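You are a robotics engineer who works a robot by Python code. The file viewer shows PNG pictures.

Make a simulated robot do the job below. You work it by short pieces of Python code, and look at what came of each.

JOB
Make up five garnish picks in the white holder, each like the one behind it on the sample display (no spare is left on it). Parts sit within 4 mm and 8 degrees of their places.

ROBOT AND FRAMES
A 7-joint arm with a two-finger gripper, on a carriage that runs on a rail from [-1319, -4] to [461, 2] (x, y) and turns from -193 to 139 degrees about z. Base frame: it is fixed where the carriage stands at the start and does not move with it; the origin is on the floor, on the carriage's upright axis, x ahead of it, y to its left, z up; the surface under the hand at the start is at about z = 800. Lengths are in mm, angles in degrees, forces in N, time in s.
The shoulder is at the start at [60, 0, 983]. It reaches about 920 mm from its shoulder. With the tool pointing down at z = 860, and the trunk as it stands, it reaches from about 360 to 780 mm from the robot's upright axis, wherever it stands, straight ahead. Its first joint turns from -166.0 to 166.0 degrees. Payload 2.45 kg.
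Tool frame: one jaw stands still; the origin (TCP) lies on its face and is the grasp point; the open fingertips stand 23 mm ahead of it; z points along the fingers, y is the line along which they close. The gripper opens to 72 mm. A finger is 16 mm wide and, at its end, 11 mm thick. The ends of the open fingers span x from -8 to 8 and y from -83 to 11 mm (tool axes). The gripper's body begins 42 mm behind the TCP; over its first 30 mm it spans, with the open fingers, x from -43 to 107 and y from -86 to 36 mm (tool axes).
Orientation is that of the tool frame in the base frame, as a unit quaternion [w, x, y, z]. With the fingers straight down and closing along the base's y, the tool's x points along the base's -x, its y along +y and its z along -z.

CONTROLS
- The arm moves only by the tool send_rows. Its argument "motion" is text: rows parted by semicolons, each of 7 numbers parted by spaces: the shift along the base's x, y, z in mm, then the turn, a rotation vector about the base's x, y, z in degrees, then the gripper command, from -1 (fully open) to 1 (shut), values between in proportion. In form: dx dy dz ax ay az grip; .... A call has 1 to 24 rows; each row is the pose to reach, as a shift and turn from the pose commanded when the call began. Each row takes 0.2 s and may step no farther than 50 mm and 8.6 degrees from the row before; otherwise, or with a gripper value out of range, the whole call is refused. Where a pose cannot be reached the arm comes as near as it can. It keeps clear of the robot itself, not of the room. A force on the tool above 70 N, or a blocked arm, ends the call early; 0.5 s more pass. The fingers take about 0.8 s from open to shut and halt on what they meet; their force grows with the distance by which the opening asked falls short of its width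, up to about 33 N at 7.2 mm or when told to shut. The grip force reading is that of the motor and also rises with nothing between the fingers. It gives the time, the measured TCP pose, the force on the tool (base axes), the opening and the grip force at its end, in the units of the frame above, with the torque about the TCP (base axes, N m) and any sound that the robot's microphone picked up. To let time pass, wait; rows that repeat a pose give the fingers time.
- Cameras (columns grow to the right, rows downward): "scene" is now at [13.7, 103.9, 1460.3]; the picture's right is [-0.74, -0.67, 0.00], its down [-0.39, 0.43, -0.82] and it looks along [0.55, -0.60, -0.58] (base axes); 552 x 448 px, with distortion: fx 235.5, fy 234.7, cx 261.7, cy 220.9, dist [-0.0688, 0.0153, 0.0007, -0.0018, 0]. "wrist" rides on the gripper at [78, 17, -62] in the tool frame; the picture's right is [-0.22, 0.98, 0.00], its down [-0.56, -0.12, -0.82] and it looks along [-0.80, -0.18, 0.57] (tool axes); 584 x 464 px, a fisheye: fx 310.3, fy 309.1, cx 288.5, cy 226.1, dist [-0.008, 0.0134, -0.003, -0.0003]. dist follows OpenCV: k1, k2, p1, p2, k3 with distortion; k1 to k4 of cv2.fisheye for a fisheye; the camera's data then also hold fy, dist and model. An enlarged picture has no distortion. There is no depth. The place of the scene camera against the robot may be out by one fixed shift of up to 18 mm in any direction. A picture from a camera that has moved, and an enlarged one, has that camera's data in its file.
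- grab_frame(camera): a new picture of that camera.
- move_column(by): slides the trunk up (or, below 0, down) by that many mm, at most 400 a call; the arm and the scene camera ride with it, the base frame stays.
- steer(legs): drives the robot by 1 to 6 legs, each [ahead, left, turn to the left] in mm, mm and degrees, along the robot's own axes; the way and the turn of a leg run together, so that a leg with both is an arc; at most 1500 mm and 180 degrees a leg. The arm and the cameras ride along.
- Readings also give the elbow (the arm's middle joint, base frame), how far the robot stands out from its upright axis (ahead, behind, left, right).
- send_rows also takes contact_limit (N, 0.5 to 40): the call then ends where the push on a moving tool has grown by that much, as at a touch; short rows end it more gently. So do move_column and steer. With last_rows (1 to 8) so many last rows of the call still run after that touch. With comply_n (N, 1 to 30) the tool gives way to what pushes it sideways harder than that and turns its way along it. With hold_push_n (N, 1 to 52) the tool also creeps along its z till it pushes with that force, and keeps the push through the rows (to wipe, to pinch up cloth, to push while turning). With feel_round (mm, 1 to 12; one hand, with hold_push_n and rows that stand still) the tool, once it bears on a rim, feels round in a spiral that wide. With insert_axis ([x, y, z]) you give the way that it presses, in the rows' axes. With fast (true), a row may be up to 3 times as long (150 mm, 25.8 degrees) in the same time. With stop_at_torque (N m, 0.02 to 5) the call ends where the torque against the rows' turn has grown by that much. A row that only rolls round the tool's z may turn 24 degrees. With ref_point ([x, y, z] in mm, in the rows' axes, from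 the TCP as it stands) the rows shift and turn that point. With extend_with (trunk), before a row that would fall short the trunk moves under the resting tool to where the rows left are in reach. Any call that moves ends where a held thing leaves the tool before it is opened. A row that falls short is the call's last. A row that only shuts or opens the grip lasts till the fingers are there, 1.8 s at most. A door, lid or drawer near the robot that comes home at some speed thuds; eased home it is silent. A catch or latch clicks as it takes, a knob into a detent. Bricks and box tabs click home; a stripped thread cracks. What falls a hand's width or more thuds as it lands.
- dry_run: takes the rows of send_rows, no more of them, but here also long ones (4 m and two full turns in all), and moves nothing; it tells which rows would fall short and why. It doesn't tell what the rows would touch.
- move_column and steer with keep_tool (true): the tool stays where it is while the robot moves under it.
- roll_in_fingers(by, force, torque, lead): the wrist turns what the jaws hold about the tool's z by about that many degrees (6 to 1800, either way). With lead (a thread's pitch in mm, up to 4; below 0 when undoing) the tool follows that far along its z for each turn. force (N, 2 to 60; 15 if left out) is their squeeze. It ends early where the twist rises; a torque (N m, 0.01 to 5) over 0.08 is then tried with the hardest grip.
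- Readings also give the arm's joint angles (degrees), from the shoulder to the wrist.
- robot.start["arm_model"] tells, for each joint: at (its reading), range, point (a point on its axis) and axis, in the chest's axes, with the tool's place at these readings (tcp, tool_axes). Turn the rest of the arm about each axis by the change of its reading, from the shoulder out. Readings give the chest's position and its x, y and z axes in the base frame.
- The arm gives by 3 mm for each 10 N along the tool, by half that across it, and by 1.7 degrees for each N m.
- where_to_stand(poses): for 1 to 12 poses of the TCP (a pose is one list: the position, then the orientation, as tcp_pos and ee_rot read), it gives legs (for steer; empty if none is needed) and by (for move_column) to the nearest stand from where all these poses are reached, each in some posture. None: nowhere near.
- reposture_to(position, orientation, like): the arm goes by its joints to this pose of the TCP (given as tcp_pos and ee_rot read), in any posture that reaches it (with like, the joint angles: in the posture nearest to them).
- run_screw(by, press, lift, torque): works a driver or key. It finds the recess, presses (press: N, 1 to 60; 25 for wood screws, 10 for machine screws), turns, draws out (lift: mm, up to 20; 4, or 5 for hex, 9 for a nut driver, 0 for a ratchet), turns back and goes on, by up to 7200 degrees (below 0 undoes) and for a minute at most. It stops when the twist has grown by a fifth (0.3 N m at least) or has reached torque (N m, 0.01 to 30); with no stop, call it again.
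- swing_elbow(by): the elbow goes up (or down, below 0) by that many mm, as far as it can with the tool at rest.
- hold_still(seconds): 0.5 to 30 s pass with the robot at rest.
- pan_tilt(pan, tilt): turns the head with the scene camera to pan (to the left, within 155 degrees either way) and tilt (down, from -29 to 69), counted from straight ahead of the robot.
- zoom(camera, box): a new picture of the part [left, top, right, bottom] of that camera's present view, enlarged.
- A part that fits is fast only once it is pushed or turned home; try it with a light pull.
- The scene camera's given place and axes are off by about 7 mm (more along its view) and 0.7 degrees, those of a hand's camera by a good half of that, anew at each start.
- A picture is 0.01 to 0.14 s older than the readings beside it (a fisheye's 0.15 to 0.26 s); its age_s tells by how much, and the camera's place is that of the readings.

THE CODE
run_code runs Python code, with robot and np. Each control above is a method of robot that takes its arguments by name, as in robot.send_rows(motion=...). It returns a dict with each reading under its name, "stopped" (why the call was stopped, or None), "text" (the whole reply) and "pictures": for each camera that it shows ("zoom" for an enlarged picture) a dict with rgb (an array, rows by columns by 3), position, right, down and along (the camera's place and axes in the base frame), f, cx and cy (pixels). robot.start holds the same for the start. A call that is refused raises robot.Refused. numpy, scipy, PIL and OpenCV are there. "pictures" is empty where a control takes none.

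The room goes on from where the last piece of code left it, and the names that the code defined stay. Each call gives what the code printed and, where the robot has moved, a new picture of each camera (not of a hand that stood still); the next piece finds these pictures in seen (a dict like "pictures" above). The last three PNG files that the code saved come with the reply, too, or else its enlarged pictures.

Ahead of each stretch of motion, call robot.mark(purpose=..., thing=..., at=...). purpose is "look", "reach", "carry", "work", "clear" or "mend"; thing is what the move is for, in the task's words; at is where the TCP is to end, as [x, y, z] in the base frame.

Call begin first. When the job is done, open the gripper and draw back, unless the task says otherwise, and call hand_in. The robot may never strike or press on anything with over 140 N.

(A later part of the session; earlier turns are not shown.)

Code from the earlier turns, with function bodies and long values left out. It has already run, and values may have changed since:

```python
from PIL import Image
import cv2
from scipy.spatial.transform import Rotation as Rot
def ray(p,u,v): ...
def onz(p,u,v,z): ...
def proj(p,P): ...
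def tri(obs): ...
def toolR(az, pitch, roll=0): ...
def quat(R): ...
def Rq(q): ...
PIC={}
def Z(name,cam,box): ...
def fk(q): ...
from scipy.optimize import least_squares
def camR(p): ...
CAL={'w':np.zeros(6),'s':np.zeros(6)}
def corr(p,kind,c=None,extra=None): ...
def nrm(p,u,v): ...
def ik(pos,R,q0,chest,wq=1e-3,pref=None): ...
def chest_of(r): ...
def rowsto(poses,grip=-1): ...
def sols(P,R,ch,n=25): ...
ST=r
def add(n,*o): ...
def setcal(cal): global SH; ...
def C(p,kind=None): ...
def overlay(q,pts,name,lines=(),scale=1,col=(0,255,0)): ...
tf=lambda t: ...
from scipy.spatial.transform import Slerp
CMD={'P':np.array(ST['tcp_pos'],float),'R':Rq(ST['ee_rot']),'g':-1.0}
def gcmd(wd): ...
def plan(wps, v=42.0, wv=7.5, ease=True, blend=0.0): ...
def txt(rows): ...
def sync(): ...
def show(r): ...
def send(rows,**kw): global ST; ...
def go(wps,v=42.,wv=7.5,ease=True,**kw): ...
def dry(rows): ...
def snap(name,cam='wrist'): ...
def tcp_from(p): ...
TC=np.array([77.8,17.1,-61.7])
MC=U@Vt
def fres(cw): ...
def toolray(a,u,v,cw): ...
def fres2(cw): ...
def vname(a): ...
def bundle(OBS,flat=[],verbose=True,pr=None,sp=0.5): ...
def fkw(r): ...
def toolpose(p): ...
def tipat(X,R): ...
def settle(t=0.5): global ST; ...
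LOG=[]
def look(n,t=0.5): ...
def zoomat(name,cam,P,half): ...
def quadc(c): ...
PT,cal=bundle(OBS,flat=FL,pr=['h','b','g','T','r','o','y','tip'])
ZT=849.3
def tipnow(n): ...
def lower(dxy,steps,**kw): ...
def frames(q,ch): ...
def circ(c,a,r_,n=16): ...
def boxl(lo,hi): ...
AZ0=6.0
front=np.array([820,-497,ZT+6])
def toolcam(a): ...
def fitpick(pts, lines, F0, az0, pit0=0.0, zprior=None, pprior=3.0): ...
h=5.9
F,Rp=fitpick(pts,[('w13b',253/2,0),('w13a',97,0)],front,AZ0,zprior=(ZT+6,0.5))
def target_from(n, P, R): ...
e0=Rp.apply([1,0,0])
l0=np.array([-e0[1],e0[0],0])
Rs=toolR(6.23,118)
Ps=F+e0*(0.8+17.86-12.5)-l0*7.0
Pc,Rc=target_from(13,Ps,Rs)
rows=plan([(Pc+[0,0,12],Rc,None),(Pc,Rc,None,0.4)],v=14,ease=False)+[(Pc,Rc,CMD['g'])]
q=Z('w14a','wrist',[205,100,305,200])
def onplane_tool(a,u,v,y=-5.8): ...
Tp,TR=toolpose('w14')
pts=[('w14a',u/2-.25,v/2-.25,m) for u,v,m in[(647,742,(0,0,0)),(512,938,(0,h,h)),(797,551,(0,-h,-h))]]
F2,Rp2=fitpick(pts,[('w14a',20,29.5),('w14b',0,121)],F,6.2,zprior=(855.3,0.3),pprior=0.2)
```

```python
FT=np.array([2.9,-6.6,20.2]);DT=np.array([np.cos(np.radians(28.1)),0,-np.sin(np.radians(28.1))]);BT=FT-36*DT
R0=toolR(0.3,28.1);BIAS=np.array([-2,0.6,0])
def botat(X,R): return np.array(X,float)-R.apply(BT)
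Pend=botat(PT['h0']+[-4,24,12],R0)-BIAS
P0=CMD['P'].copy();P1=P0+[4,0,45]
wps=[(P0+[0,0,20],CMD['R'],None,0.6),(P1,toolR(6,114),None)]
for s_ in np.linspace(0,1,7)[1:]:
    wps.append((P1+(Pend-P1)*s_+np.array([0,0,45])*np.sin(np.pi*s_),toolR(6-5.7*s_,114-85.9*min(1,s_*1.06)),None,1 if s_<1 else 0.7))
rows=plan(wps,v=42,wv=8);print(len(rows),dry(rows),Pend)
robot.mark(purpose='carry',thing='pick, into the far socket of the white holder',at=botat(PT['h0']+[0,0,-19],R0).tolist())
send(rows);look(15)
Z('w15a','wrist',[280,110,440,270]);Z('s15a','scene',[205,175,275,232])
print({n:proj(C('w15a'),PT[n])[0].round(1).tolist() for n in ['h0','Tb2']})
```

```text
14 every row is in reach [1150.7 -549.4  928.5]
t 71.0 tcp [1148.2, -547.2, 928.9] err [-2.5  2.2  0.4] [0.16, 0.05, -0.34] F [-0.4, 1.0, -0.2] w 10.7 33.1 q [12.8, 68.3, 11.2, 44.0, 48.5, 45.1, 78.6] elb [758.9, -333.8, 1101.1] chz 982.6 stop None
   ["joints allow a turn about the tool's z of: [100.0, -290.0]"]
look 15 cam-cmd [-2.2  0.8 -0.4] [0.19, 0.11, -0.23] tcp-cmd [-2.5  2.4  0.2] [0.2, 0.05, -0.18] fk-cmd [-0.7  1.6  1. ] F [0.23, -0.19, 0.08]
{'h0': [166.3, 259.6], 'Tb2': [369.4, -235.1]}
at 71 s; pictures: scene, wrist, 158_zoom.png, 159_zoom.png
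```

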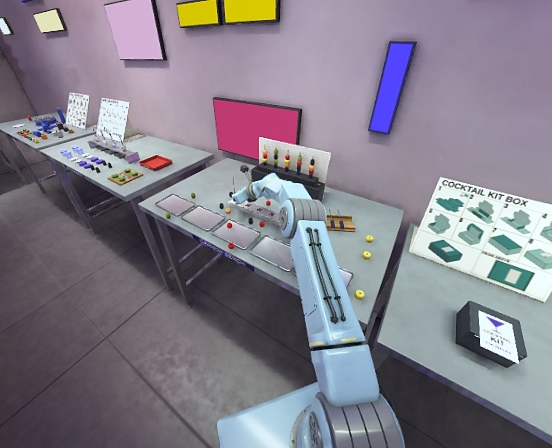

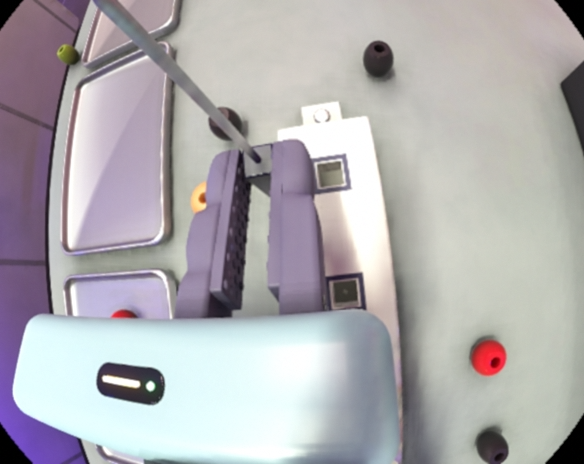

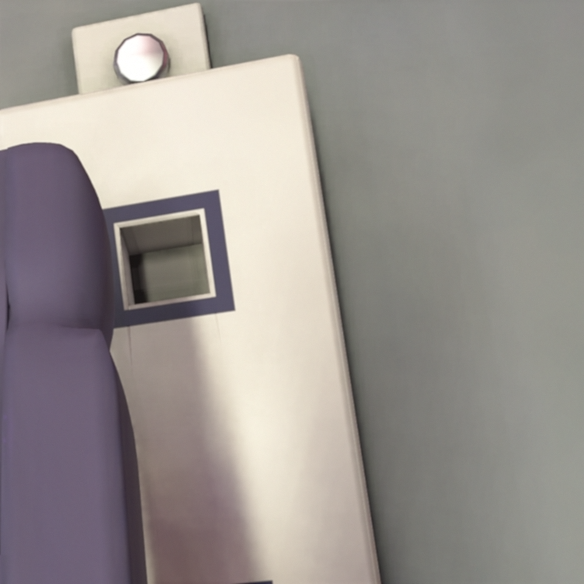

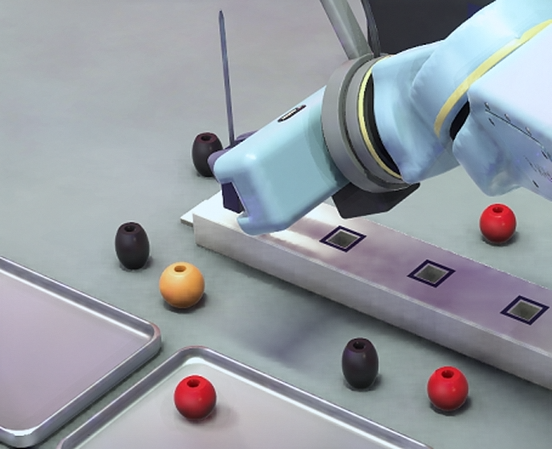

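```python
ZH=873.6
cs4=[onz(C('w15a'),u,v,ZH) for u,v in[(119.5,228.5),(199.5,215),(210,293),(127.5,305)]]
print([c.round(2).tolist() for c in cs4],np.mean(cs4,0).round(2).tolist())
print('floor',tri([(C('w15a'),200.5,243),(C('w7b'),176,391)]))
LM={'screw':tri([(C('w15a'),140,57),(C('w7b'),52,303),(C('w8a'),88,341)]),'hfar':tri([(C('w15a'),297,54),(C('w7b'),165,259),(C('w8a'),207,309)])}
print(LM)
Tp,TR=toolpose('w15')
q=Z('s15b','scene',[220,174,256,210])
def pickl(Tp,TR,FT,DT):
    yy=np.array([0,1.,0]);xx=np.cross(yy,DT);L=[]
    for s_ in(0,-36): L.append([Tp+TR.apply(FT+s_*DT+6*a*xx+6*b*yy) for a,b in[(1,1),(1,-1),(-1,-1),(-1,1),(1,1)]])
    return L
overlay(C('s15b'),[Tp+TR.apply(FT+84*DT),Tp+TR.apply(FT+30*DT),PT['h1'],PT['o1'],PT['b1'],PT['Tb2']],'a.png',lines=pickl(Tp,TR,FT,DT),scale=2)
print(Tp+TR.apply(BT),TR.apply(DT).round(4).tolist())
```

```text
[[1177.91, -559.48, 873.6], [1177.99, -571.94, 873.6], [1165.56, -571.99, 873.6], [1165.6, -559.3, 873.6]] [1171.77, -565.68, 873.6]
floor (array([1177.3, -571.8,  861.1]), [0.6, 0.4])
{'screw': (array([1213.4, -565.7,  857.3]), [0.4, 0.6, 0.7]), 'hfar': (array([1201.1, -589.8,  872.9]), [0.6, 1.2, 0.9])}
[1167.6 -541.8  885.2] [0.002, -0.0033, 1.0]
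at 71 s; pictures: a.png
```

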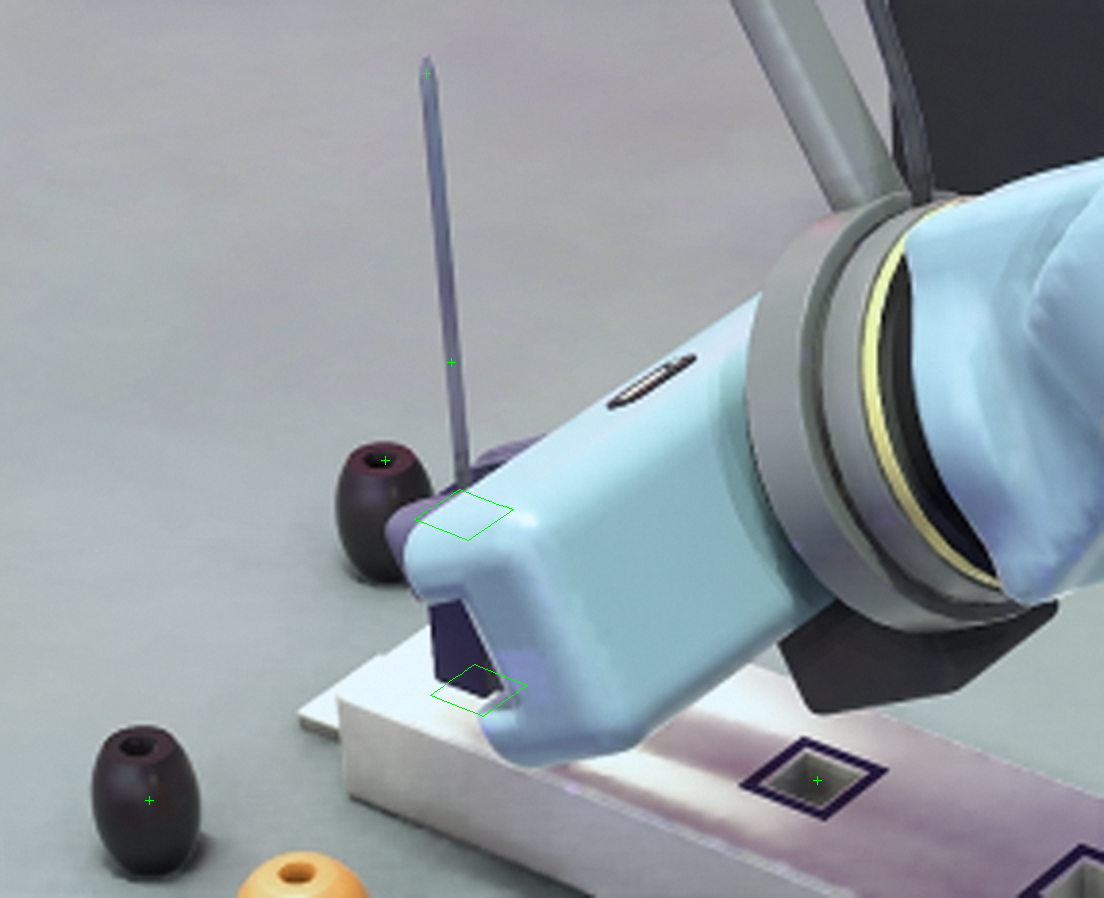

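```python
FT=np.array([5.1,-6.0,18.0]);BT=FT-36*DT
S0=np.mean(cs4,0)
LM={'screw':onz(C('w15a'),140,57,857.3),'hfar':onz(C('w15a'),297,54,873.2),'b2':onz(C('w15'),378,58.5,861.5),'r4':onz(C('w15'),489,357.5,859.3)}
Pc,Rc=target_from(15,botat(S0+[0,0,2.0],R0),R0)
rows=plan([(Pc+[0,0,5],Rc,None),(Pc,Rc,None,0.6)],v=12,ease=False)
send(rows);look(16)
Z('w16a','wrist',[250,60,450,260])
Tp,TR=toolpose('w16');print('bottom',(Tp+TR.apply(BT)).round(2).tolist(),S0,TR.apply(DT).round(4).tolist())
print({n:proj(C('w16a'),LM[n])[0].round(1).tolist() for n in LM})
```

```text
t 72.4 tcp [1155.4, -570.0, 916.1] err [-0.3  2.6  0.2] [0.19, -0.25, 0.14] F [0.3, -1.1, -0.3] w 10.7 33.3 q [11.6, 76.1, 7.1, 28.3, 43.7, 52.5, 83.8] elb [772.1, -338.9, 1045.2] chz 982.6 stop None
   ["joints allow a turn about the tool's z of: [90.0, -270.0]"]
look 16 cam-cmd [-2.4 -0.3 -0.3] [-0.06, -0.11, 0.14] tcp-cmd [-0.5  2.6  0.6] [0.19, -0.25, 0.14] fk-cmd [-0.   2.   0.7] F [0.24, -0.49, -0.32]
bottom [1171.72, -566.88, 875.67] [1171.8 -565.7  873.6] [-0.0038, 0.0044, 1.0]
{'screw': [78.4, 232.3], 'hfar': [186.6, 233.4], 'b2': [245.7, 43.0], 'r4': [594.6, 961.4]}
at 73 s; pictures: scene, wrist, 166_zoom.png
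```

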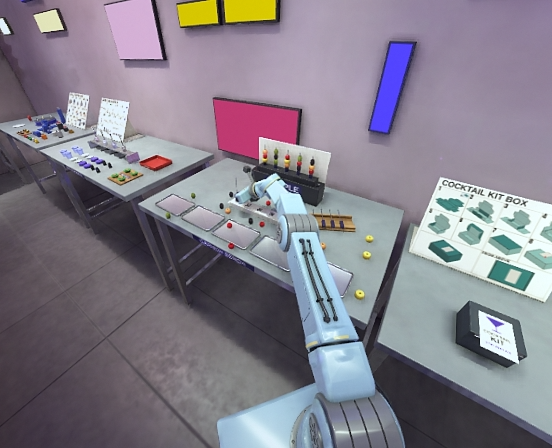

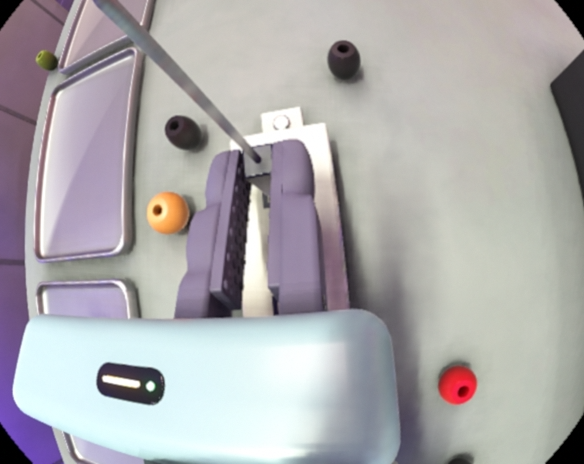

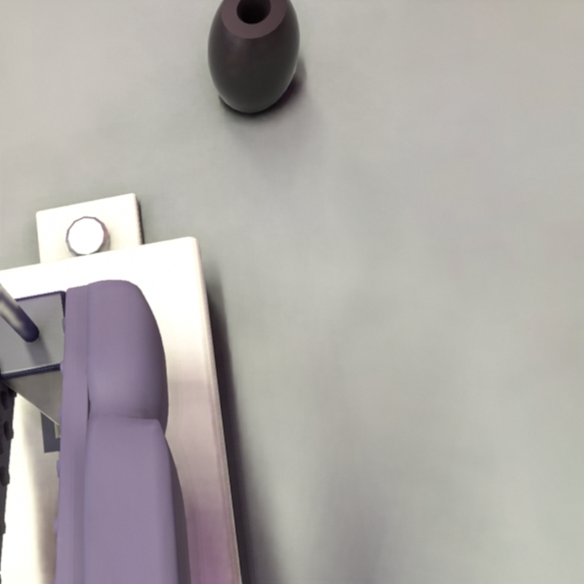

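```python
def camfix(obs):
    # shift of the camera (x,y) that brings the landmarks onto their known places
    d=np.array([X-onz(C(a),u,v,X[2]) for a,u,v,X in obs]);print('fix',d[:,:2].round(2).tolist());return d.mean(0)
dfix=camfix([('w16a',86,235,LM['screw']),('w16a',196,236,LM['hfar']),('w16',344,60.5,LM['b2']),('w16',457.5,385,LM['r4'])])
b=Tp+TR.apply(BT)+dfix;dxy=(S0-b)[:2];print(dxy)
z0=CMD['P'][2]-2.0
lower(dxy,[0.5,1,1,1,1,1.5,2,2.5,2.5,2,1.5,1.5,1.5,1.5],contact_limit=4.0)
print('depth',z0-ST['tcp_pos'][2]+0.4,ST['ft_torque'])
```

```text
fix [[0.95, 1.66], [0.85, 1.73], [1.52, 1.28], [0.89, 1.5]]
[-1.  -0.3]
t 76.4 tcp [1154.5, -571.5, 899.3] err [-0.2  1.4  4.4] [0.09, -0.25, 0.08] F [1.6, -0.6, 0.5] w 10.7 32.8 q [12.0, 77.1, 8.2, 29.1, 44.6, 51.3, 81.9] elb [773.0, -340.1, 1038.6] chz 982.5 stop stopped in row 14: the force on the tool changed by as much as was asked; the commanded pose now lies on the row's line, as far along as the tool got
   ["joints allow a turn about the tool's z of: [90.0, -270.0]", "stopped in row 14: the force on the tool changed by as much as was asked; the commanded pose now lies on the row's line, as far along as the tool got"]
depth 15.038982047012974 [0.03, 0.0, -0.01]
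at 76 s; pictures: scene, wrist
```

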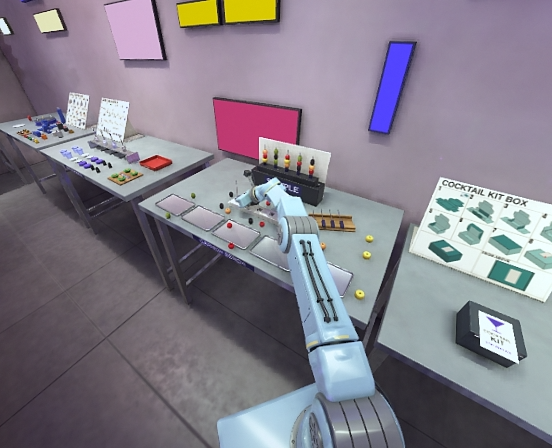

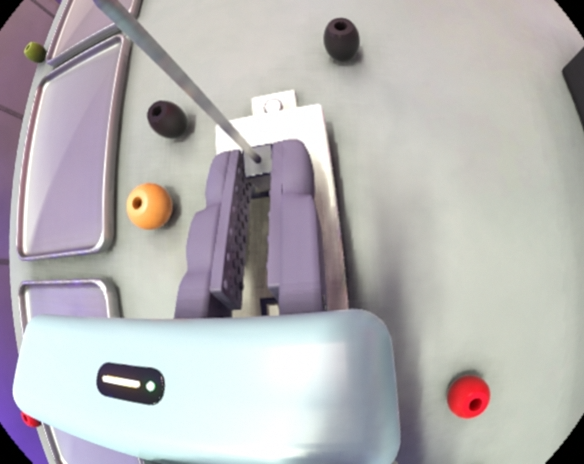

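```python
def send(rows,**kw):
    global ST
    for i in range(0,len(rows),24):
        part=rows[i:i+24];prev=(CMD['P'].copy(),CMD['R'],CMD['g'])
        ST=robot.send_rows(motion=txt(part),**kw)
        CMD['P'],CMD['R'],CMD['g']=part[-1]
        if ST['stopped']:
            allp=[prev]+list(part);X=np.array(ST['tcp_pos'])-BIAS*[1,1,0];best=None
            for a,b in zip(allp[:-1],allp[1:]):
                d=b[0]-a[0];t=np.clip((X-a[0])@d/max(d@d,1e-9),0,1);Q=a[0]+t*d
                if best is None or np.linalg.norm(Q-X)<best[0]: best=(np.linalg.norm(Q-X),Q,a[1] if t<.5 else b[1],b[2])
            CMD['P'],CMD['R'],CMD['g']=best[1:];show(ST);break
        show(ST)
    return ST
def show(r):
    e=np.array(r['tcp_pos'])-CMD['P']
    print('t',r['clock'],'tcp',r['tcp_pos'],'err',e,'F',r['force'],'w',r['grip_width'],r['grip_force'],'q',np.round(r['joint angles']).astype(int).tolist(),'elb z',r['elbow'][2],'stop',r['stopped'])
    ex=[l for l in r['text'].split('\n') if not any(l.startswith(k) for k in('clock','tcp_pos','ee_rot','force:','ft_torque','grip_','joint angles','elbow','trunk travel','robot x','stands out','chest','head pan','joints allow','stopped in'))]
    if ex: print('  ',ex)
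CMD['P']=np.array([Pc[0]+dxy[0],Pc[1]+dxy[1],898.9]);CMD['R']=Rc
snap('s17','scene');q=Z('s17a','scene',[215,150,315,231])
def onvert(p,u,v,xy):
    d=ray(p,u,v);o=p['position'];t=(np.array(xy[:2])-o[:2])@d[:2]/(d[:2]@d[:2]);return o+t*d
print('sample holder top',[tri([(C('s2s'),*a),(C('s0b'),*b)]) for a,b in[((405,302),(335,269)),((428,277),(372,259)),((58,204),(133,199))]])
```

```text
sample holder top [(array([ 899.5, -757.4,  968.4]), [0.1, 0.1]), (array([ 905.7, -813.1,  961.3]), [1.0, 0.8]), (array([1203.7, -764.2,  961.8]), [0.6, 0.5])]
at 76 s; pictures: 171_zoom.png
```

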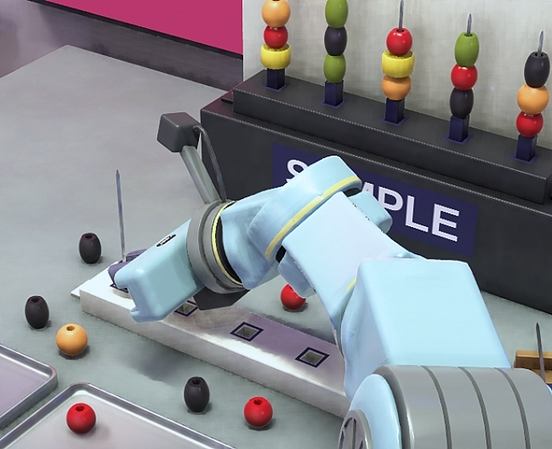

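```python
print('tip',onvert(C('s17a'),118,169,PT['h0']))
ZT=849.6
DIM={'y':(24.5,16.5),'r':(20,18.8),'o':(24.5,23.5),'g':(18,24),'b':(18,24)}
LOOSE={k:PT[k].copy() for k in['y1','y2','y3','r1','r2','r3','r4','o1','o2','o3','g1','g2','g3','g4','b1','b2','b3','b4']}
for k in LOOSE: LOOSE[k][2]=ZT+DIM[k[0]][1]/2+(3.7 if k=='r1' else 0)
STACK={0:[]};RACK=[0,1,2,3]
HOLE=[np.array([1171.8-59.95*i,-566.0-0.3*i,873.7]) for i in range(5)]
pd=np.array([np.cos(np.radians(-61.5)),np.sin(np.radians(-61.5)),0])
RF=[np.array([737.9,-685.6,869.5])+(3-i)*np.array([31.6,17.1,0]) for i in range(4)]
def boxpts(lo,hi,st=4.):
    g=[np.linspace(a,b,max(2,int((b-a)/st)+1)) for a,b in zip(lo,hi)];G=np.stack(np.meshgrid(*g,indexing='ij'),-1).reshape(-1,3)
    return G[((G==np.array(lo))|(G==np.array(hi))).any(1)]
def cylpts(r_,z0,z1): return np.array([[r_*np.cos(t),r_*np.sin(t),z_] for t in np.linspace(0,6.28,40) for z_ in np.arange(z0,z1+1,6)])
sph=np.random.default_rng(1).normal(size=(900,3));sph=sph/np.linalg.norm(sph,axis=1)[:,None]*57+[0,0,-181.6]
BODY={'slab':boxpts((-20,-82,-72),(20,31,-42)),'box':boxpts((-43,-20,-85),(-20,20,-42)),'link':cylpts(37,-150,-70),'wrist':sph,'cam':boxpts((66,0,-90),(107,36,-42),6)}
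FING=np.concatenate([boxpts((-8,0,0),(8,11,23),2.7),boxpts((-8,0,-42),(8,15,0))])
def sdbox(X,c,hf,az=0):
    Y=X-c
    if az: Y=Rot.from_euler('z',-az,degrees=True).apply(Y)
    d=np.abs(Y)-hf;return np.linalg.norm(np.maximum(d,0),axis=1)+np.minimum(d.max(1),0)
def sdcyl(X,xy,r_,z1):
    d=np.stack([np.hypot(X[:,0]-xy[0],X[:,1]-xy[1])-r_,X[:,2]-z1],1);return np.linalg.norm(np.maximum(d,0),axis=1)+np.minimum(d.max(1),0)
def obst(X,skip=()):
    o={'table':sdbox(X,[1070,-650,ZT-20],[550,335,20]),'holder':sdbox(X,[1052,-566.6,ZT],[150,24.5,24.2]),'trays':sdbox(X,[1060,-400,ZT],[470,61,10]),
       'sample':np.minimum(sdbox(X,[1057,-795,ZT],[176,45,92]),sdbox(X,[1057,-805,ZT],[176,42,260])),'rack':sdbox(X,[774,-678,ZT],[50,92,19],-61.5)}
    for k,P in LOOSE.items(): o[k]=sdcyl(X,P,DIM[k[0]][0]/2,P[2]+DIM[k[0]][1]/2)
    for i in RACK: o['p%d'%i]=sdbox(X,RF[i]-18*pd,[18,6,6],-61.5)
    for i,s_ in STACK.items():
        top=895.5+sum(DIM[t][1] for t in s_);o['needle%d'%i]=sdcyl(X,HOLE[i],2.5,980);o['stack%d'%i]=sdcyl(X,HOLE[i],12.3 if s_ else 8,top)
    return {k:v for k,v in o.items() if k not in skip}
def clear(rows,skip=(),fskip=(),held=None,n=4,sub=2):
    res={};prev=(CMD['P'],CMD['R'],CMD['g']) if len(rows)>1 else rows[0]
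    for j,(P,R,g) in enumerate(rows):
      for t in np.arange(1,sub+1)/sub:
        Pm=prev[0]+(P-prev[0])*t;Rm=Rot.from_rotvec((R*prev[1].inv()).as_rotvec()*t)*prev[1]
        w_=max(36*(1-g),10);parts=dict(BODY,fix=FING,mov=FING*[1,-1,1]-[0,w_,0])
        if held is not None: parts['held']=held
        nm=np.concatenate([[k]*len(v) for k,v in parts.items()]);X=Pm+Rm.apply(np.concatenate(list(parts.values())))
        fm=(nm=='fix')|(nm=='mov')|(nm=='held')
        for k,d in obst(X,skip).items():
            if k in fskip: d=np.where(fm,99,d)
            i=d.argmin()
            if k not in res or d[i]<res[k][0]: res[k]=(round(float(d[i]),1),str(nm[i]),j)
      prev=(P,R,g)
    return sorted(res.items(),key=lambda kv:kv[1][0])[:n]
def segment(q,kind):
    im=cv2.GaussianBlur(np.asarray(q['rgb']).astype(np.float32),(0,0),1.0);r_,g_,b_=im[...,0],im[...,1],im[...,2];mx=im.max(2)
    if kind=='b':
        bg=np.percentile(mx,70);return mx<0.52*bg
    sat=(mx-b_)/(mx+8)
    return sat>{'y':0.33,'o':0.28,'r':0.4,'g':0.33}[kind]
def findbead(n,kind,P,name='a.png'):
    c0=C('w%d'%n);dist=np.linalg.norm(P-c0['position']);q=zoomat('w%db'%n,'wrist',P,max(36,310*22/dist));c=C('w%db'%n)
    m=segment(q,kind).astype(np.uint8);m=cv2.morphologyEx(m,cv2.MORPH_OPEN,np.ones((5,5),np.uint8))
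    u0,v0=proj(c,P)[0];rad=c['f']*17.5/dist;yy,xx=np.mgrid[:m.shape[0],:m.shape[1]];m[np.hypot(xx-u0,yy-v0)>rad*1.25]=0
    cs,_=cv2.findContours(m,cv2.RETR_EXTERNAL,cv2.CHAIN_APPROX_NONE);cnt=cv2.convexHull(max(cs,key=cv2.contourArea))
    mo=cv2.moments(cnt);u,v=mo['m10']/mo['m00'],mo['m01']/mo['m00'];X=onz(c,u,v,P[2])
    # width across the view
    rs=np.array([ray(c,*p_[0]) for p_ in cnt]);a=ray(c,u,v);lat=np.cross(a,[0,0,1.]);lat/=np.linalg.norm(lat);s_=rs@lat*np.linalg.norm(X-c['position'])
    im=np.asarray(q['rgb']).astype(np.uint8).copy();cv2.drawContours(im,[cnt],0,(0,255,255),1);cv2.drawMarker(im,(int(u),int(v)),(0,255,255),0,10,1)
    Image.fromarray(im).resize((380,380)).save(name)
    print('bead',X,'off',(X-P)[:2],'width',round(s_.max()-s_.min(),1));return X,s_.max()-s_.min()
GZ={'y':(-3.3,18.2),'r':(-2.7,17.7),'o':(-1.5,16),'g':(-1.5,16),'b':(-1.5,16)}
def grasp_pose(k,R,gap=1.0,X=None):
    X=LOOSE[k] if X is None else X
    return X-R.apply([GZ[k[0]][0],-DIM[k[0]][0]/2-gap,GZ[k[0]][1]])
for k,az,p_ in[('y2',-45,45),('y1',-50,45),('r4',-45,48),('r4',-45,50),('o1',-40,45),('g3',-50,45),('g4',-50,45),('b3',-42,45)]:
    R=toolR(az,p_);print(k,clear([(grasp_pose(k,R),R,gcmd(DIM[k[0]][0]+12))],fskip=(k,),sub=1))
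robot.mark(purpose='clear',thing='pick in the far socket',at=(CMD['P']+[-30,0,15]).tolist())
send([(CMD['P'],CMD['R'],gcmd(26))])
P0=CMD['P'].copy()
rows=plan([(P0+[-3,-2,2],CMD['R'],None,0.4),(P0+[-32,-3,16],CMD['R'],gcmd(37))],v=16,ease=False);print(clear(rows,fskip=('stack0',)))
send(rows)
robot.mark(purpose='reach',thing='yellow piece for the first pick',at=grasp_pose('y2',toolR(-45,45)).tolist())
ST=robot.move_column(by=60);CMD['P']=CMD['P']+[0,0,60];show(ST);print(ST['chest position'])
Z('s18a','scene',[215,165,275,214])
```

```text
tip [1171.7 -566.2  978.4]
y2 [('table', (1.5, 'fix', 0)), ('trays', (35.4, 'slab', 0)), ('y2', (45.7, 'slab', 0)), ('y1', (58.5, 'fix', 0))]
y1 [('table', (1.5, 'fix', 0)), ('y2', (26.0, 'slab', 0)), ('rack', (36.4, 'mov', 0)), ('y1', (45.7, 'slab', 0))]
r4 [('table', (1.9, 'fix', 0)), ('holder', (2.6, 'box', 0)), ('b4', (19.0, 'slab', 0)), ('r4', (46.0, 'slab', 0))]
r4 [('table', (1.9, 'fix', 0)), ('holder', (5.0, 'box', 0)), ('b4', (20.5, 'slab', 0)), ('r4', (46.1, 'slab', 0))]
o1 [('table', (2.2, 'mov', 0)), ('trays', (2.9, 'mov', 0)), ('needle0', (9.7, 'cam', 0)), ('r1', (15.3, 'box', 0))]
g3 [('table', (2.5, 'fix', 0)), ('holder', (3.6, 'box', 0)), ('rack', (24.3, 'box', 0)), ('g4', (28.8, 'fix', 0))]
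g4 [('table', (2.5, 'fix', 0)), ('rack', (5.2, 'box', 0)), ('sample', (8.1, 'cam', 0)), ('g3', (12.6, 'mov', 0))]
b3 [('table', (2.5, 'fix', 0)), ('trays', (4.1, 'mov', 0)), ('r3', (8.0, 'fix', 0)), ('holder', (25.0, 'fix', 0))]
t 77.0 tcp [1153.5, -572.7, 899.8] err [-1.2  0.2  0.9] F [0.7, -0.1, 0.4] w 25.2 0.0 q [12, 77, 8, 29, 45, 51, 82] elb z 1035.5 stop None
   ['mean force: [0.6, 0.11, 0.17]']
[('needle0', (5.3, 'fix', 0)), ('holder', (8.6, 'box', 0)), ('o1', (29.8, 'mov', 0)), ('table', (32.8, 'box', 0))]
t 78.1 tcp [1122.3, -573.0, 914.8] err [-0.4  2.9 -0.1] F [-0.5, 1.1, 0.1] w 37.0 0.0 q [16, 70, 12, 44, 48, 48, 74] elb z 1086.7 stop None
t 79.4 tcp [1121.5, -575.2, 974.7] err [-1.2  0.7 -0.2] F [-0.2, -0.3, -0.2] w 37.0 0.0 q [16, 70, 12, 44, 49, 48, 74] elb z 1151.3 stop None
[458.0, 0.3, 1044.0]
at 79 s; pictures: scene, wrist, 175_zoom.png
```

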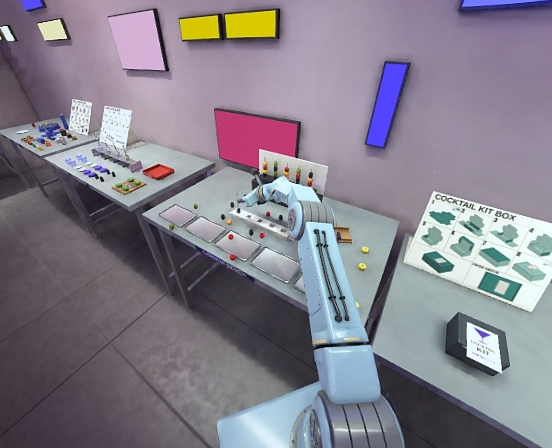

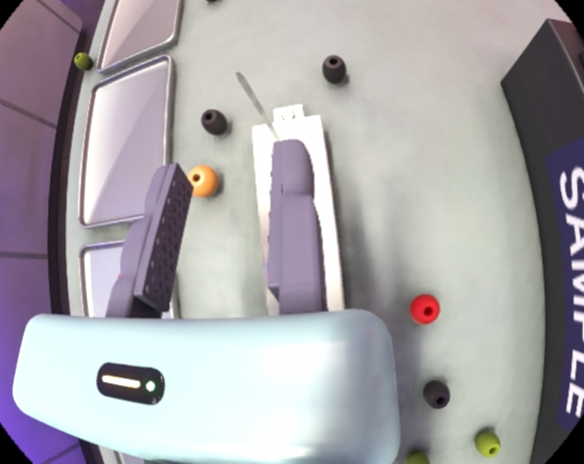

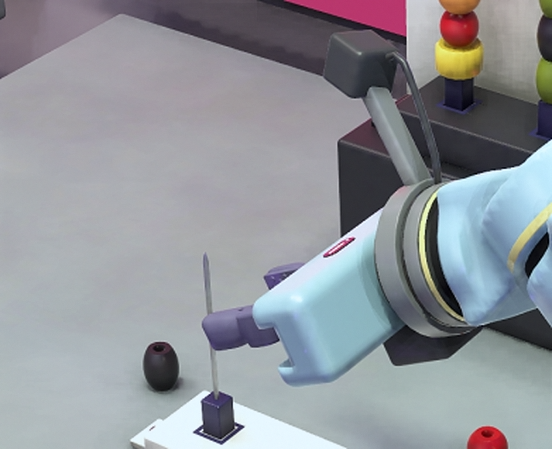

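```python
NL=[19]
def arc(Pend,Rend,g=None,zmid=None,via=(),tail=None,k_end=0.6,n=6):
    # smooth path from the commanded pose: Bezier through optional control points, orientation slerped
    P0=CMD['P'];ctrl=[P0]+[np.array(v_,float) for v_ in via]+[np.array(Pend,float)];sl=Slerp([0,1],Rot.concatenate([CMD['R'],Rend]));wps=[]
    g=CMD['g'] if g is None else g
    for t in np.linspace(0,1,13)[1:]:
        c=list(ctrl)
        while len(c)>1: c=[a+(b-a)*t for a,b in zip(c[:-1],c[1:])]
        s_=np.clip((t-0.08)/0.8,0,1)
        wps.append((c[0],sl(s_),CMD['g']+(g-CMD['g'])*min(1,t*1.6),k_end if t>0.9 else 1))
    return wps
def hover_bead(k,az,p_,via=None,stand=45,extra=12):
    R=toolR(az,p_);Pg=grasp_pose(k,R)-BIAS;Ph=Pg-R.apply([0,-2,stand])
    if via is None: via=[Ph+[0,0,70]-R.apply([0,0,20])]
    rows=plan(arc(Ph,R,gcmd(DIM[k[0]][0]+extra),via=via),v=44,wv=8)
    cl=clear(rows);t=dry(rows);print(len(rows),cl,t)
    assert cl[0][1][0]>3 and t.startswith('every')
    robot.mark(purpose='reach',thing=NAMES[k[0]],at=Pg.tolist())
    send(rows);NL[0]+=1;look(NL[0])
    return findbead(NL[0],k[0],LOOSE[k])
NAMES={'y':'yellow garnish piece','r':'red garnish piece','o':'orange garnish piece','g':'green olive','b':'black olive'}
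def look(n,t=0.5):
    settle(t);snap('w%d'%n);snap('s%d'%n,'scene')
    Tp,TR=toolpose('w%d'%n);LOG.append((n,CMD['P'].copy(),CMD['R'],np.array(ST['tcp_pos']),Rq(ST['ee_rot']),Tp,TR,fkw(ST)))
    print('look',n,'cam-cmd',Tp-CMD['P'],(TR*CMD['R'].inv()).as_rotvec(degrees=True).round(2).tolist(),'tcp-cmd',np.array(ST['tcp_pos'])-CMD['P'],'F',ST.get('mean force'))
BIAS=np.array([-1.7,0.7,0.1])
X,wd=hover_bead('y2',-55,45,via=[[950,-560,990],[640,-540,990]])
```

```text
16 [('y2', (26.9, 'fix', 15)), ('table', (33.3, 'fix', 15)), ('needle0', (34.8, 'fix', 0)), ('trays', (60.7, 'slab', 15))] every row is in reach
t 82.9 tcp [564.4, -541.1, 904.4] err [-2.   2.1 -0.4] F [0.3, 0.3, -0.4] w 37.0 0.0 q [56, 39, 2, 127, 122, 39, 4] elb z 1339.2 stop None
look 20 cam-cmd [-2.6  2.3 -2.3] [-0.12, 0.08, 0.25] tcp-cmd [-1.6  2.1 -0.3] F [-0.06, -0.03, -0.27]
bead [ 601.8 -567.1  857.9] off [0.3 1.3] width 27.3
at 83 s; pictures: scene, wrist, a.png
```

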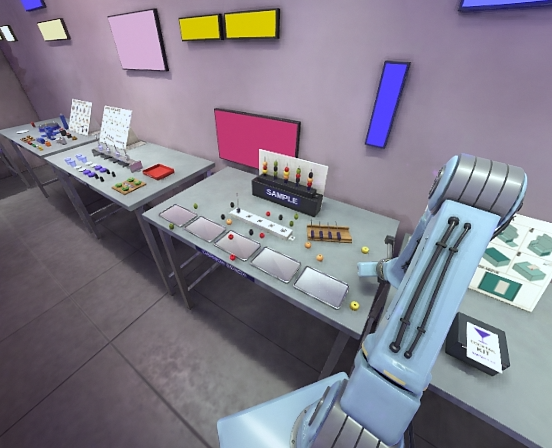

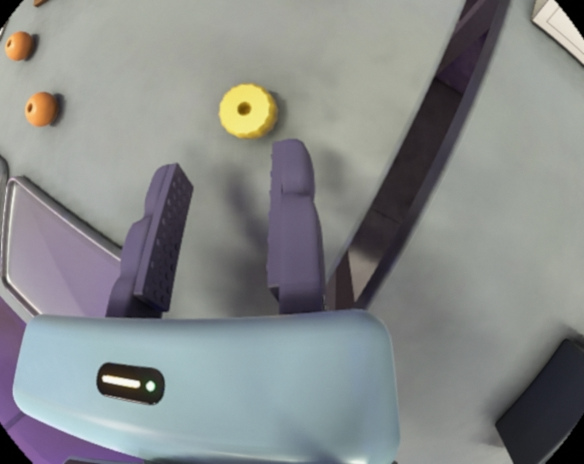

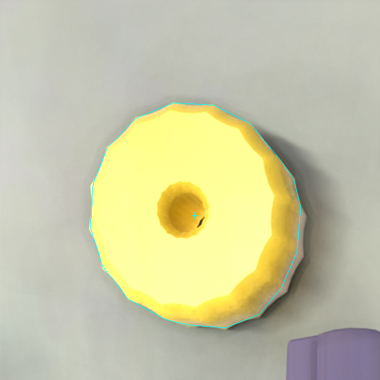

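```python
DIM['y']=(26,16.5)
C_rep=C
def C(p,kind=None):
    if isinstance(p,str) and p[0]=='w' and int(vname(p)[1:])>=20:
        L=[l for l in LOG if l[0]==int(vname(p)[1:])][-1];q=toolcam(p);P=L[1]+BIAS;R=L[2]
        q['position']=P+R.apply(q['position'])
        for k in('right','down','along'): q[k]=R.apply(q[k])
        return q
    return C_rep(p,kind)
HELD={}
def grip_bead(k,X,gap=0.8,squeeze=4.5):
    R=CMD['R'];Pg=grasp_pose(k,R,gap,X)-BIAS
    rows=plan([(Pg-R.apply([0,-1.0,14]),R,None),(Pg,R,None,0.5)],v=20,ease=False)
    cl=clear(rows,fskip=(k,));print(cl);assert cl[0][1][0]>0.7
    send(rows+[(Pg,R,CMD['g'])]);send([(Pg,R,gcmd(DIM[k[0]][0]-squeeze))])
    w_=ST['grip_width'];assert abs(w_-DIM[k[0]][0])<3 and ST['grip_force']>5
    HELD.update(k=k,c=np.array([GZ[k[0]][0],-w_/2,GZ[k[0]][1]]),up=R.inv().apply([0,0,1.]),p=float(np.degrees(np.arcsin(-R.apply([0,0,1.])[2]))))
    LOOSE.pop(k)
ZTIP=978.6
def heldpts():
    d,h_=DIM[HELD['k'][0]];up=HELD['up'];return np.concatenate([circ(HELD['c']+up*s_*h_/2,up,d/2*(0.7 if s_ else 1)) for s_ in(-1,0,1)])
def hover_needle(i,az,via=None,back=24,lift=25):
    k=HELD['k'];R=toolR(az,HELD['p']);h_=DIM[k[0]][1];f_=np.array([np.cos(np.radians(az)),np.sin(np.radians(az)),0])
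    cen=np.r_[HOLE[i][:2],ZTIP+h_/2+6]-back*f_;Ph=cen-R.apply(HELD['c'])-BIAS
    P0=CMD['P']
    if via is None: via=[P0+[0,0,110],Ph-45*f_+[0,0,25]]
    rows=plan([(P0+[0,0,lift*0.4],CMD['R'],None,0.4)],ease=False)
    keep=dict(CMD);CMD['P']=rows[-1][0];rows+=plan(arc(Ph,R,via=via),v=44,wv=8);CMD.update(keep)
    cl=clear(rows[1:],held=heldpts(),skip=('table',));t=dry(rows);print(len(rows),cl,t)
    assert cl[0][1][0]>1.5 and t.startswith('every')
    robot.mark(purpose='carry',thing=NAMES[k[0]]+', onto pick %d'%(i+1),at=(np.r_[HOLE[i][:2],895.5+sum(DIM[t][1] for t in STACK[i])+h_/2]-R.apply(HELD['c'])).tolist())
    send(rows);NL[0]+=1;n=NL[0];look(n)
    q=Z('w%da'%n,'wrist',[170,45,330,205]);c=C('w%da'%n)
    top=CMD['P']+BIAS+R.apply(HELD['c']+HELD['up']*h_/2)
    im=Image.fromarray(q['rgb']);im.save('b.png')
    print('pred tip',proj(c,np.r_[HOLE[i][:2],ZTIP])[0],'pred hole',proj(c,top)[0])
X,wd=findbead(20,'y',LOOSE['y2'])
grip_bead('y2',X)
hover_needle(0,-39,via=[CMD['P']+[20,0,130],[1000,-480,1020]])
```

```text
bead [ 603.5 -568.9  857.9] off [ 2.  -0.5] width 27.7
[('table', (1.4, 'fix', 3)), ('trays', (38.2, 'slab', 3)), ('y2', (42.9, 'slab', 3)), ('y1', (58.5, 'fix', 3))]
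t 84.6 tcp [587.4, -566.6, 874.2] err [-0.5  2.3  1.2] F [0.6, 0.3, 0.9] w 37.0 0.1 q [53, 44, 2, 122, 126, 39, 2] elb z 1307.3 stop None
t 85.5 tcp [587.4, -566.5, 874.0] err [-0.5  2.4  1. ] F [0.5, -0.9, -0.4] w 24.9 15.8 q [53, 44, 2, 122, 127, 39, 2] elb z 1309.8 stop None
   ['mean force: [-0.15, -0.04, -0.14]']
17 [('needle0', (11.8, 'held', 15)), ('trays', (51.1, 'slab', 0)), ('y1', (58.9, 'fix', 0)), ('o3', (71.7, 'mov', 3))] every row is in reach
t 89.4 tcp [1136.7, -552.4, 1008.4] err [-2.1  2.2  0.4] F [-0.5, 0.5, 0.1] w 24.9 16.1 q [13, 63, 30, 50, 143, -34, 33] elb z 1200.9 stop None
look 21 cam-cmd [-3.1  1.9 -1. ] [-0.24, 0.08, 0.11] tcp-cmd [-2.   2.2  0.2] F [0.15, 0.11, -0.48]
pred tip [309.7 323.8] pred hole [292.4 505.7]
at 90 s; pictures: scene, wrist, a.png, b.png
```

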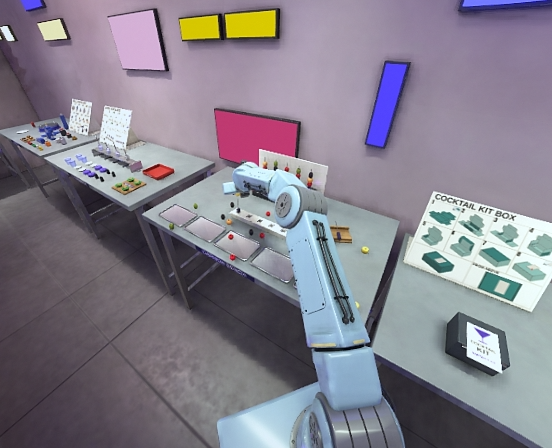

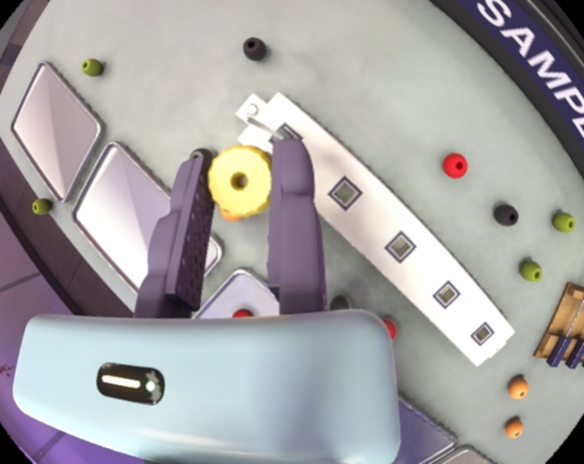

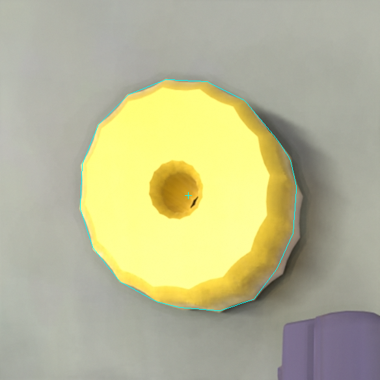

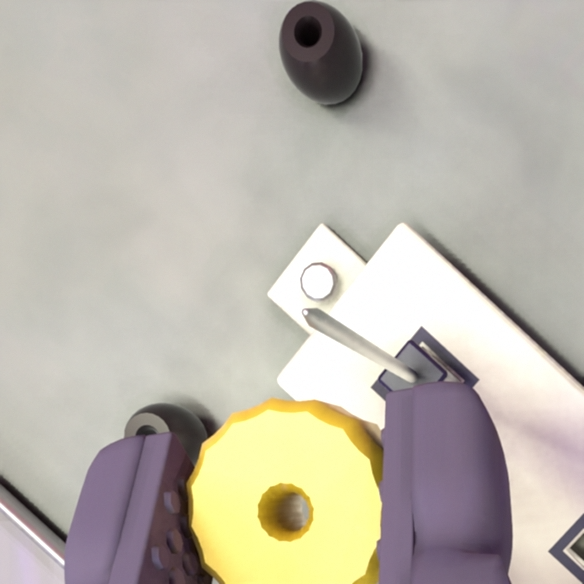

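```python
ZSEAT=895.3
def thread(i,tip_uv,hole_uv,drop=0.8):
    n=NL[0];a='w%da'%n;k=HELD['k'];h_=DIM[k[0]][1];R=CMD['R'];up=HELD['up']
    tip=onz(C(a),*tip_uv,ZTIP)
    c=toolcam(a);d=ray(c,*hole_uv);o=c['position'];top=o+d*(((HELD['c']+up*h_/2)-o)@up)/(d@up)
    cen=top-up*h_/2;print('tip',tip,'off',(tip-HOLE[i])[:2],'bead in hand',cen,'vs',HELD['c'])
    assert np.linalg.norm(cen-HELD['c'])<3.5 and np.linalg.norm((tip-HOLE[i])[:2])<5
    base=HOLE[i][:2]*0.5+tip[:2]*0.5;zs=ZSEAT+sum(DIM[t][1] for t in STACK[i])+drop
    def at(zb):
        t=np.clip((ZTIP-5-zb)/(ZTIP-5-ZSEAT),0,1);return np.r_[tip[:2]+(base-tip[:2])*t,zb+h_/2]-R.apply(cen)-BIAS
    P0=CMD['P'];P1=at(ZTIP+3.5)
    rows=[(P0+(P1-P0)*t,R,CMD['g']) for t in(0.3,0.7,0.95)]+[(at(ZTIP+z_),R,CMD['g']) for z_ in(2.5,0.5,-2,-5,-9)]
    rows+=[(at(z_),R,CMD['g']) for z_ in np.linspace(ZTIP-9,zs+3,max(3,int((ZTIP-12-zs)/9)+1))[1:]]+[(at(zs),R,CMD['g'])]
    cl=clear(rows[-3:],skip=('needle%d'%i,'stack%d'%i));print(cl);assert cl[0][1][0]>2
    send(rows,contact_limit=3.5)
    zb=ST['tcp_pos'][2]+R.apply(cen)[2]-h_/2;print('bead bottom',round(zb,1),'seat',round(zs-drop,1))
    return zb-zs<3
def release(i):
    k=HELD['k'];R=CMD['R'];P0=CMD['P'].copy();g=gcmd(DIM[k[0]][0]+10)
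    robot.mark(purpose='clear',thing=NAMES[k[0]],at=(P0-R.apply([0,-2.5,40])).tolist())
    send([(P0,R,g)]);STACK[i].append(k[0])
    return [(P0-R.apply([0,-1.8,4]),R,g),(P0-R.apply([0,-3,20]),R,g)]
def hover_bead(k,az,p_,via=None,stand=45,extra=12,pre=()):
    R=toolR(az,p_);Pg=grasp_pose(k,R)-BIAS;Ph=Pg-R.apply([0,-2,stand])
    keep=dict(CMD)
    if pre: CMD['P'],CMD['R'],CMD['g']=pre[-1]
    if via is None: via=[CMD['P']-CMD['R'].apply([0,0,60]),Ph+[0,0,40]-R.apply([0,0,25])]
    rows=list(pre)+plan(arc(Ph,R,gcmd(DIM[k[0]][0]+extra),via=via),v=44,wv=8);CMD.update(keep)
    cl=clear(rows[len(pre)-1:] if pre else rows,sub=1) if 0 else clear(rows,fskip=tuple('stack%d'%i for i in STACK));t=dry(rows);print(len(rows),cl,t)
    assert cl[0][1][0]>3 and t.startswith('every')
    robot.mark(purpose='reach',thing=NAMES[k[0]],at=Pg.tolist())
    send(rows);NL[0]+=1;look(NL[0])
    return findbead(NL[0],k[0],LOOSE[k])
BIAS=np.array([-2.1,1.7,0.1])
ok=thread(0,(305,313),(286,512.5))
if ok:
    pre=release(0)
    X,wd=hover_bead('r4',-45,49,pre=pre)
    zoomat('s%dc'%NL[0],'scene',HOLE[0]+[0,0,50],22)
```

```text
tip [1172.8 -565.6  978.6] off [1.  0.4] bead in hand [ -3.8 -13.4  17.7] vs [ -3.3 -12.4  18.2]
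[('holder', (23.7, 'fix', 2)), ('table', (47.9, 'fix', 2)), ('b1', (51.7, 'mov', 2)), ('o1', (52.4, 'mov', 2))]
t 95.2 tcp [1158.0, -570.9, 920.0] err [-0.3  0.8  0.5] F [-0.2, -0.6, -0.5] w 24.9 15.6 q [11, 75, 34, 39, 137, -33, 32] elb z 1117.7 stop None
bead bottom 896.5 seat 895.3
t 95.8 tcp [1157.9, -570.8, 920.2] err [-0.4  0.9  0.7] F [0.6, 0.5, -0.3] w 36.1 0.1 q [11, 75, 34, 39, 137, -33, 32] elb z 1117.7 stop None
   ['mean force: [-0.09, 0.16, -0.01]']
8 [('needle0', (11.3, 'fix', 0)), ('holder', (18.4, 'mov', 7)), ('b4', (23.4, 'fix', 7)), ('r4', (26.2, 'fix', 7))] every row is in reach
t 97.8 tcp [1024.5, -628.0, 907.8] err [-1.5  1.4 -0.2] F [-0.4, 0.8, 0.1] w 32.2 0.0 q [24, 66, 29, 61, 133, -24, 37] elb z 1179.8 stop None
look 22 cam-cmd [-2.2  1.7 -1.3] [-0.01, 0.3, 0.03] tcp-cmd [-1.4  1.6  0. ] F [-0.42, -0.13, 0.06]
bead [1062.7 -645.7  859. ] off [1.9 0.5] width 21.0
at 98 s; pictures: scene, wrist, a.png
```

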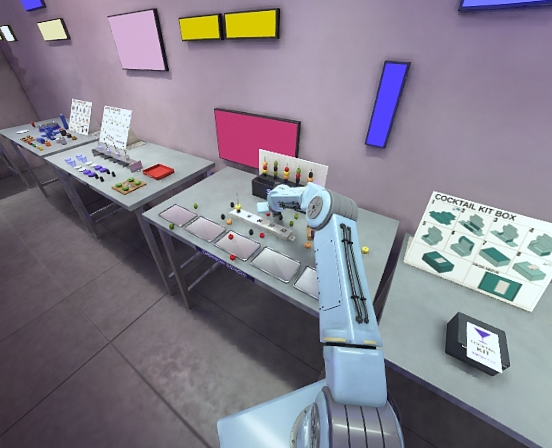

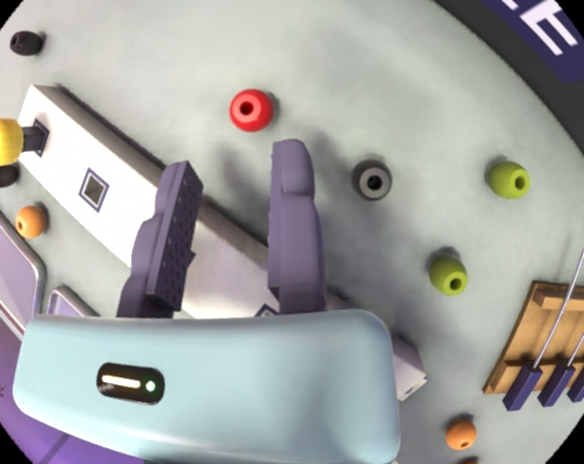

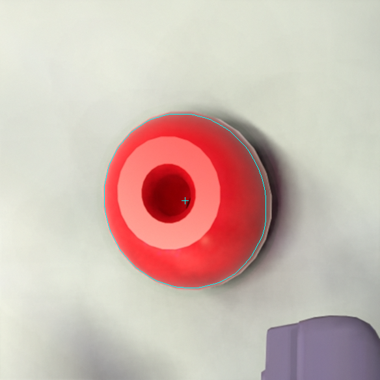

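```python
DIM['r']=(21,19)
grip_bead('r4',X,gap=1.1)
hover_needle(0,-39,via=[CMD['P']+[0,0,100],[1095,-560,1030]])
```

```text
[('table', (1.8, 'fix', 2)), ('holder', (3.9, 'box', 2)), ('b4', (19.3, 'slab', 2)), ('r4', (43.1, 'slab', 2))]
t 99.5 tcp [1050.3, -647.4, 873.3] err [ 0.4  1.4 -0.7] F [0.7, 0.6, -0.3] w 32.2 0.1 q [23, 75, 33, 47, 135, -30, 31] elb z 1116.2 stop None
t 100.2 tcp [1050.3, -647.3, 873.2] err [ 0.4  1.5 -0.8] F [0.2, 0.2, 0.7] w 19.2 11.9 q [23, 75, 33, 47, 135, -30, 31] elb z 1116.2 stop None
   ['mean force: [0.08, -0.01, 0.04]']
8 [('needle0', (12.5, 'held', 6)), ('holder', (19.1, 'box', 0)), ('b4', (30.8, 'fix', 0)), ('sample', (51.9, 'cam', 0))] every row is in reach
t 102.3 tcp [1140.3, -551.2, 1007.1] err [-1.5  2.8 -2. ] F [-1.1, -0.2, -0.1] w 19.2 13.2 q [14, 66, 39, 44, 140, -46, 34] elb z 1180.2 stop None
look 23 cam-cmd [-2.   1.8 -1.7] [-0.28, 0.11, -0.07] tcp-cmd [-1.5  2.6 -2.4] F [0.27, -0.06, 0.16]
pred tip [325.9 310. ] pred hole [311.8 507.7]
at 103 s; pictures: scene, wrist, b.png
```

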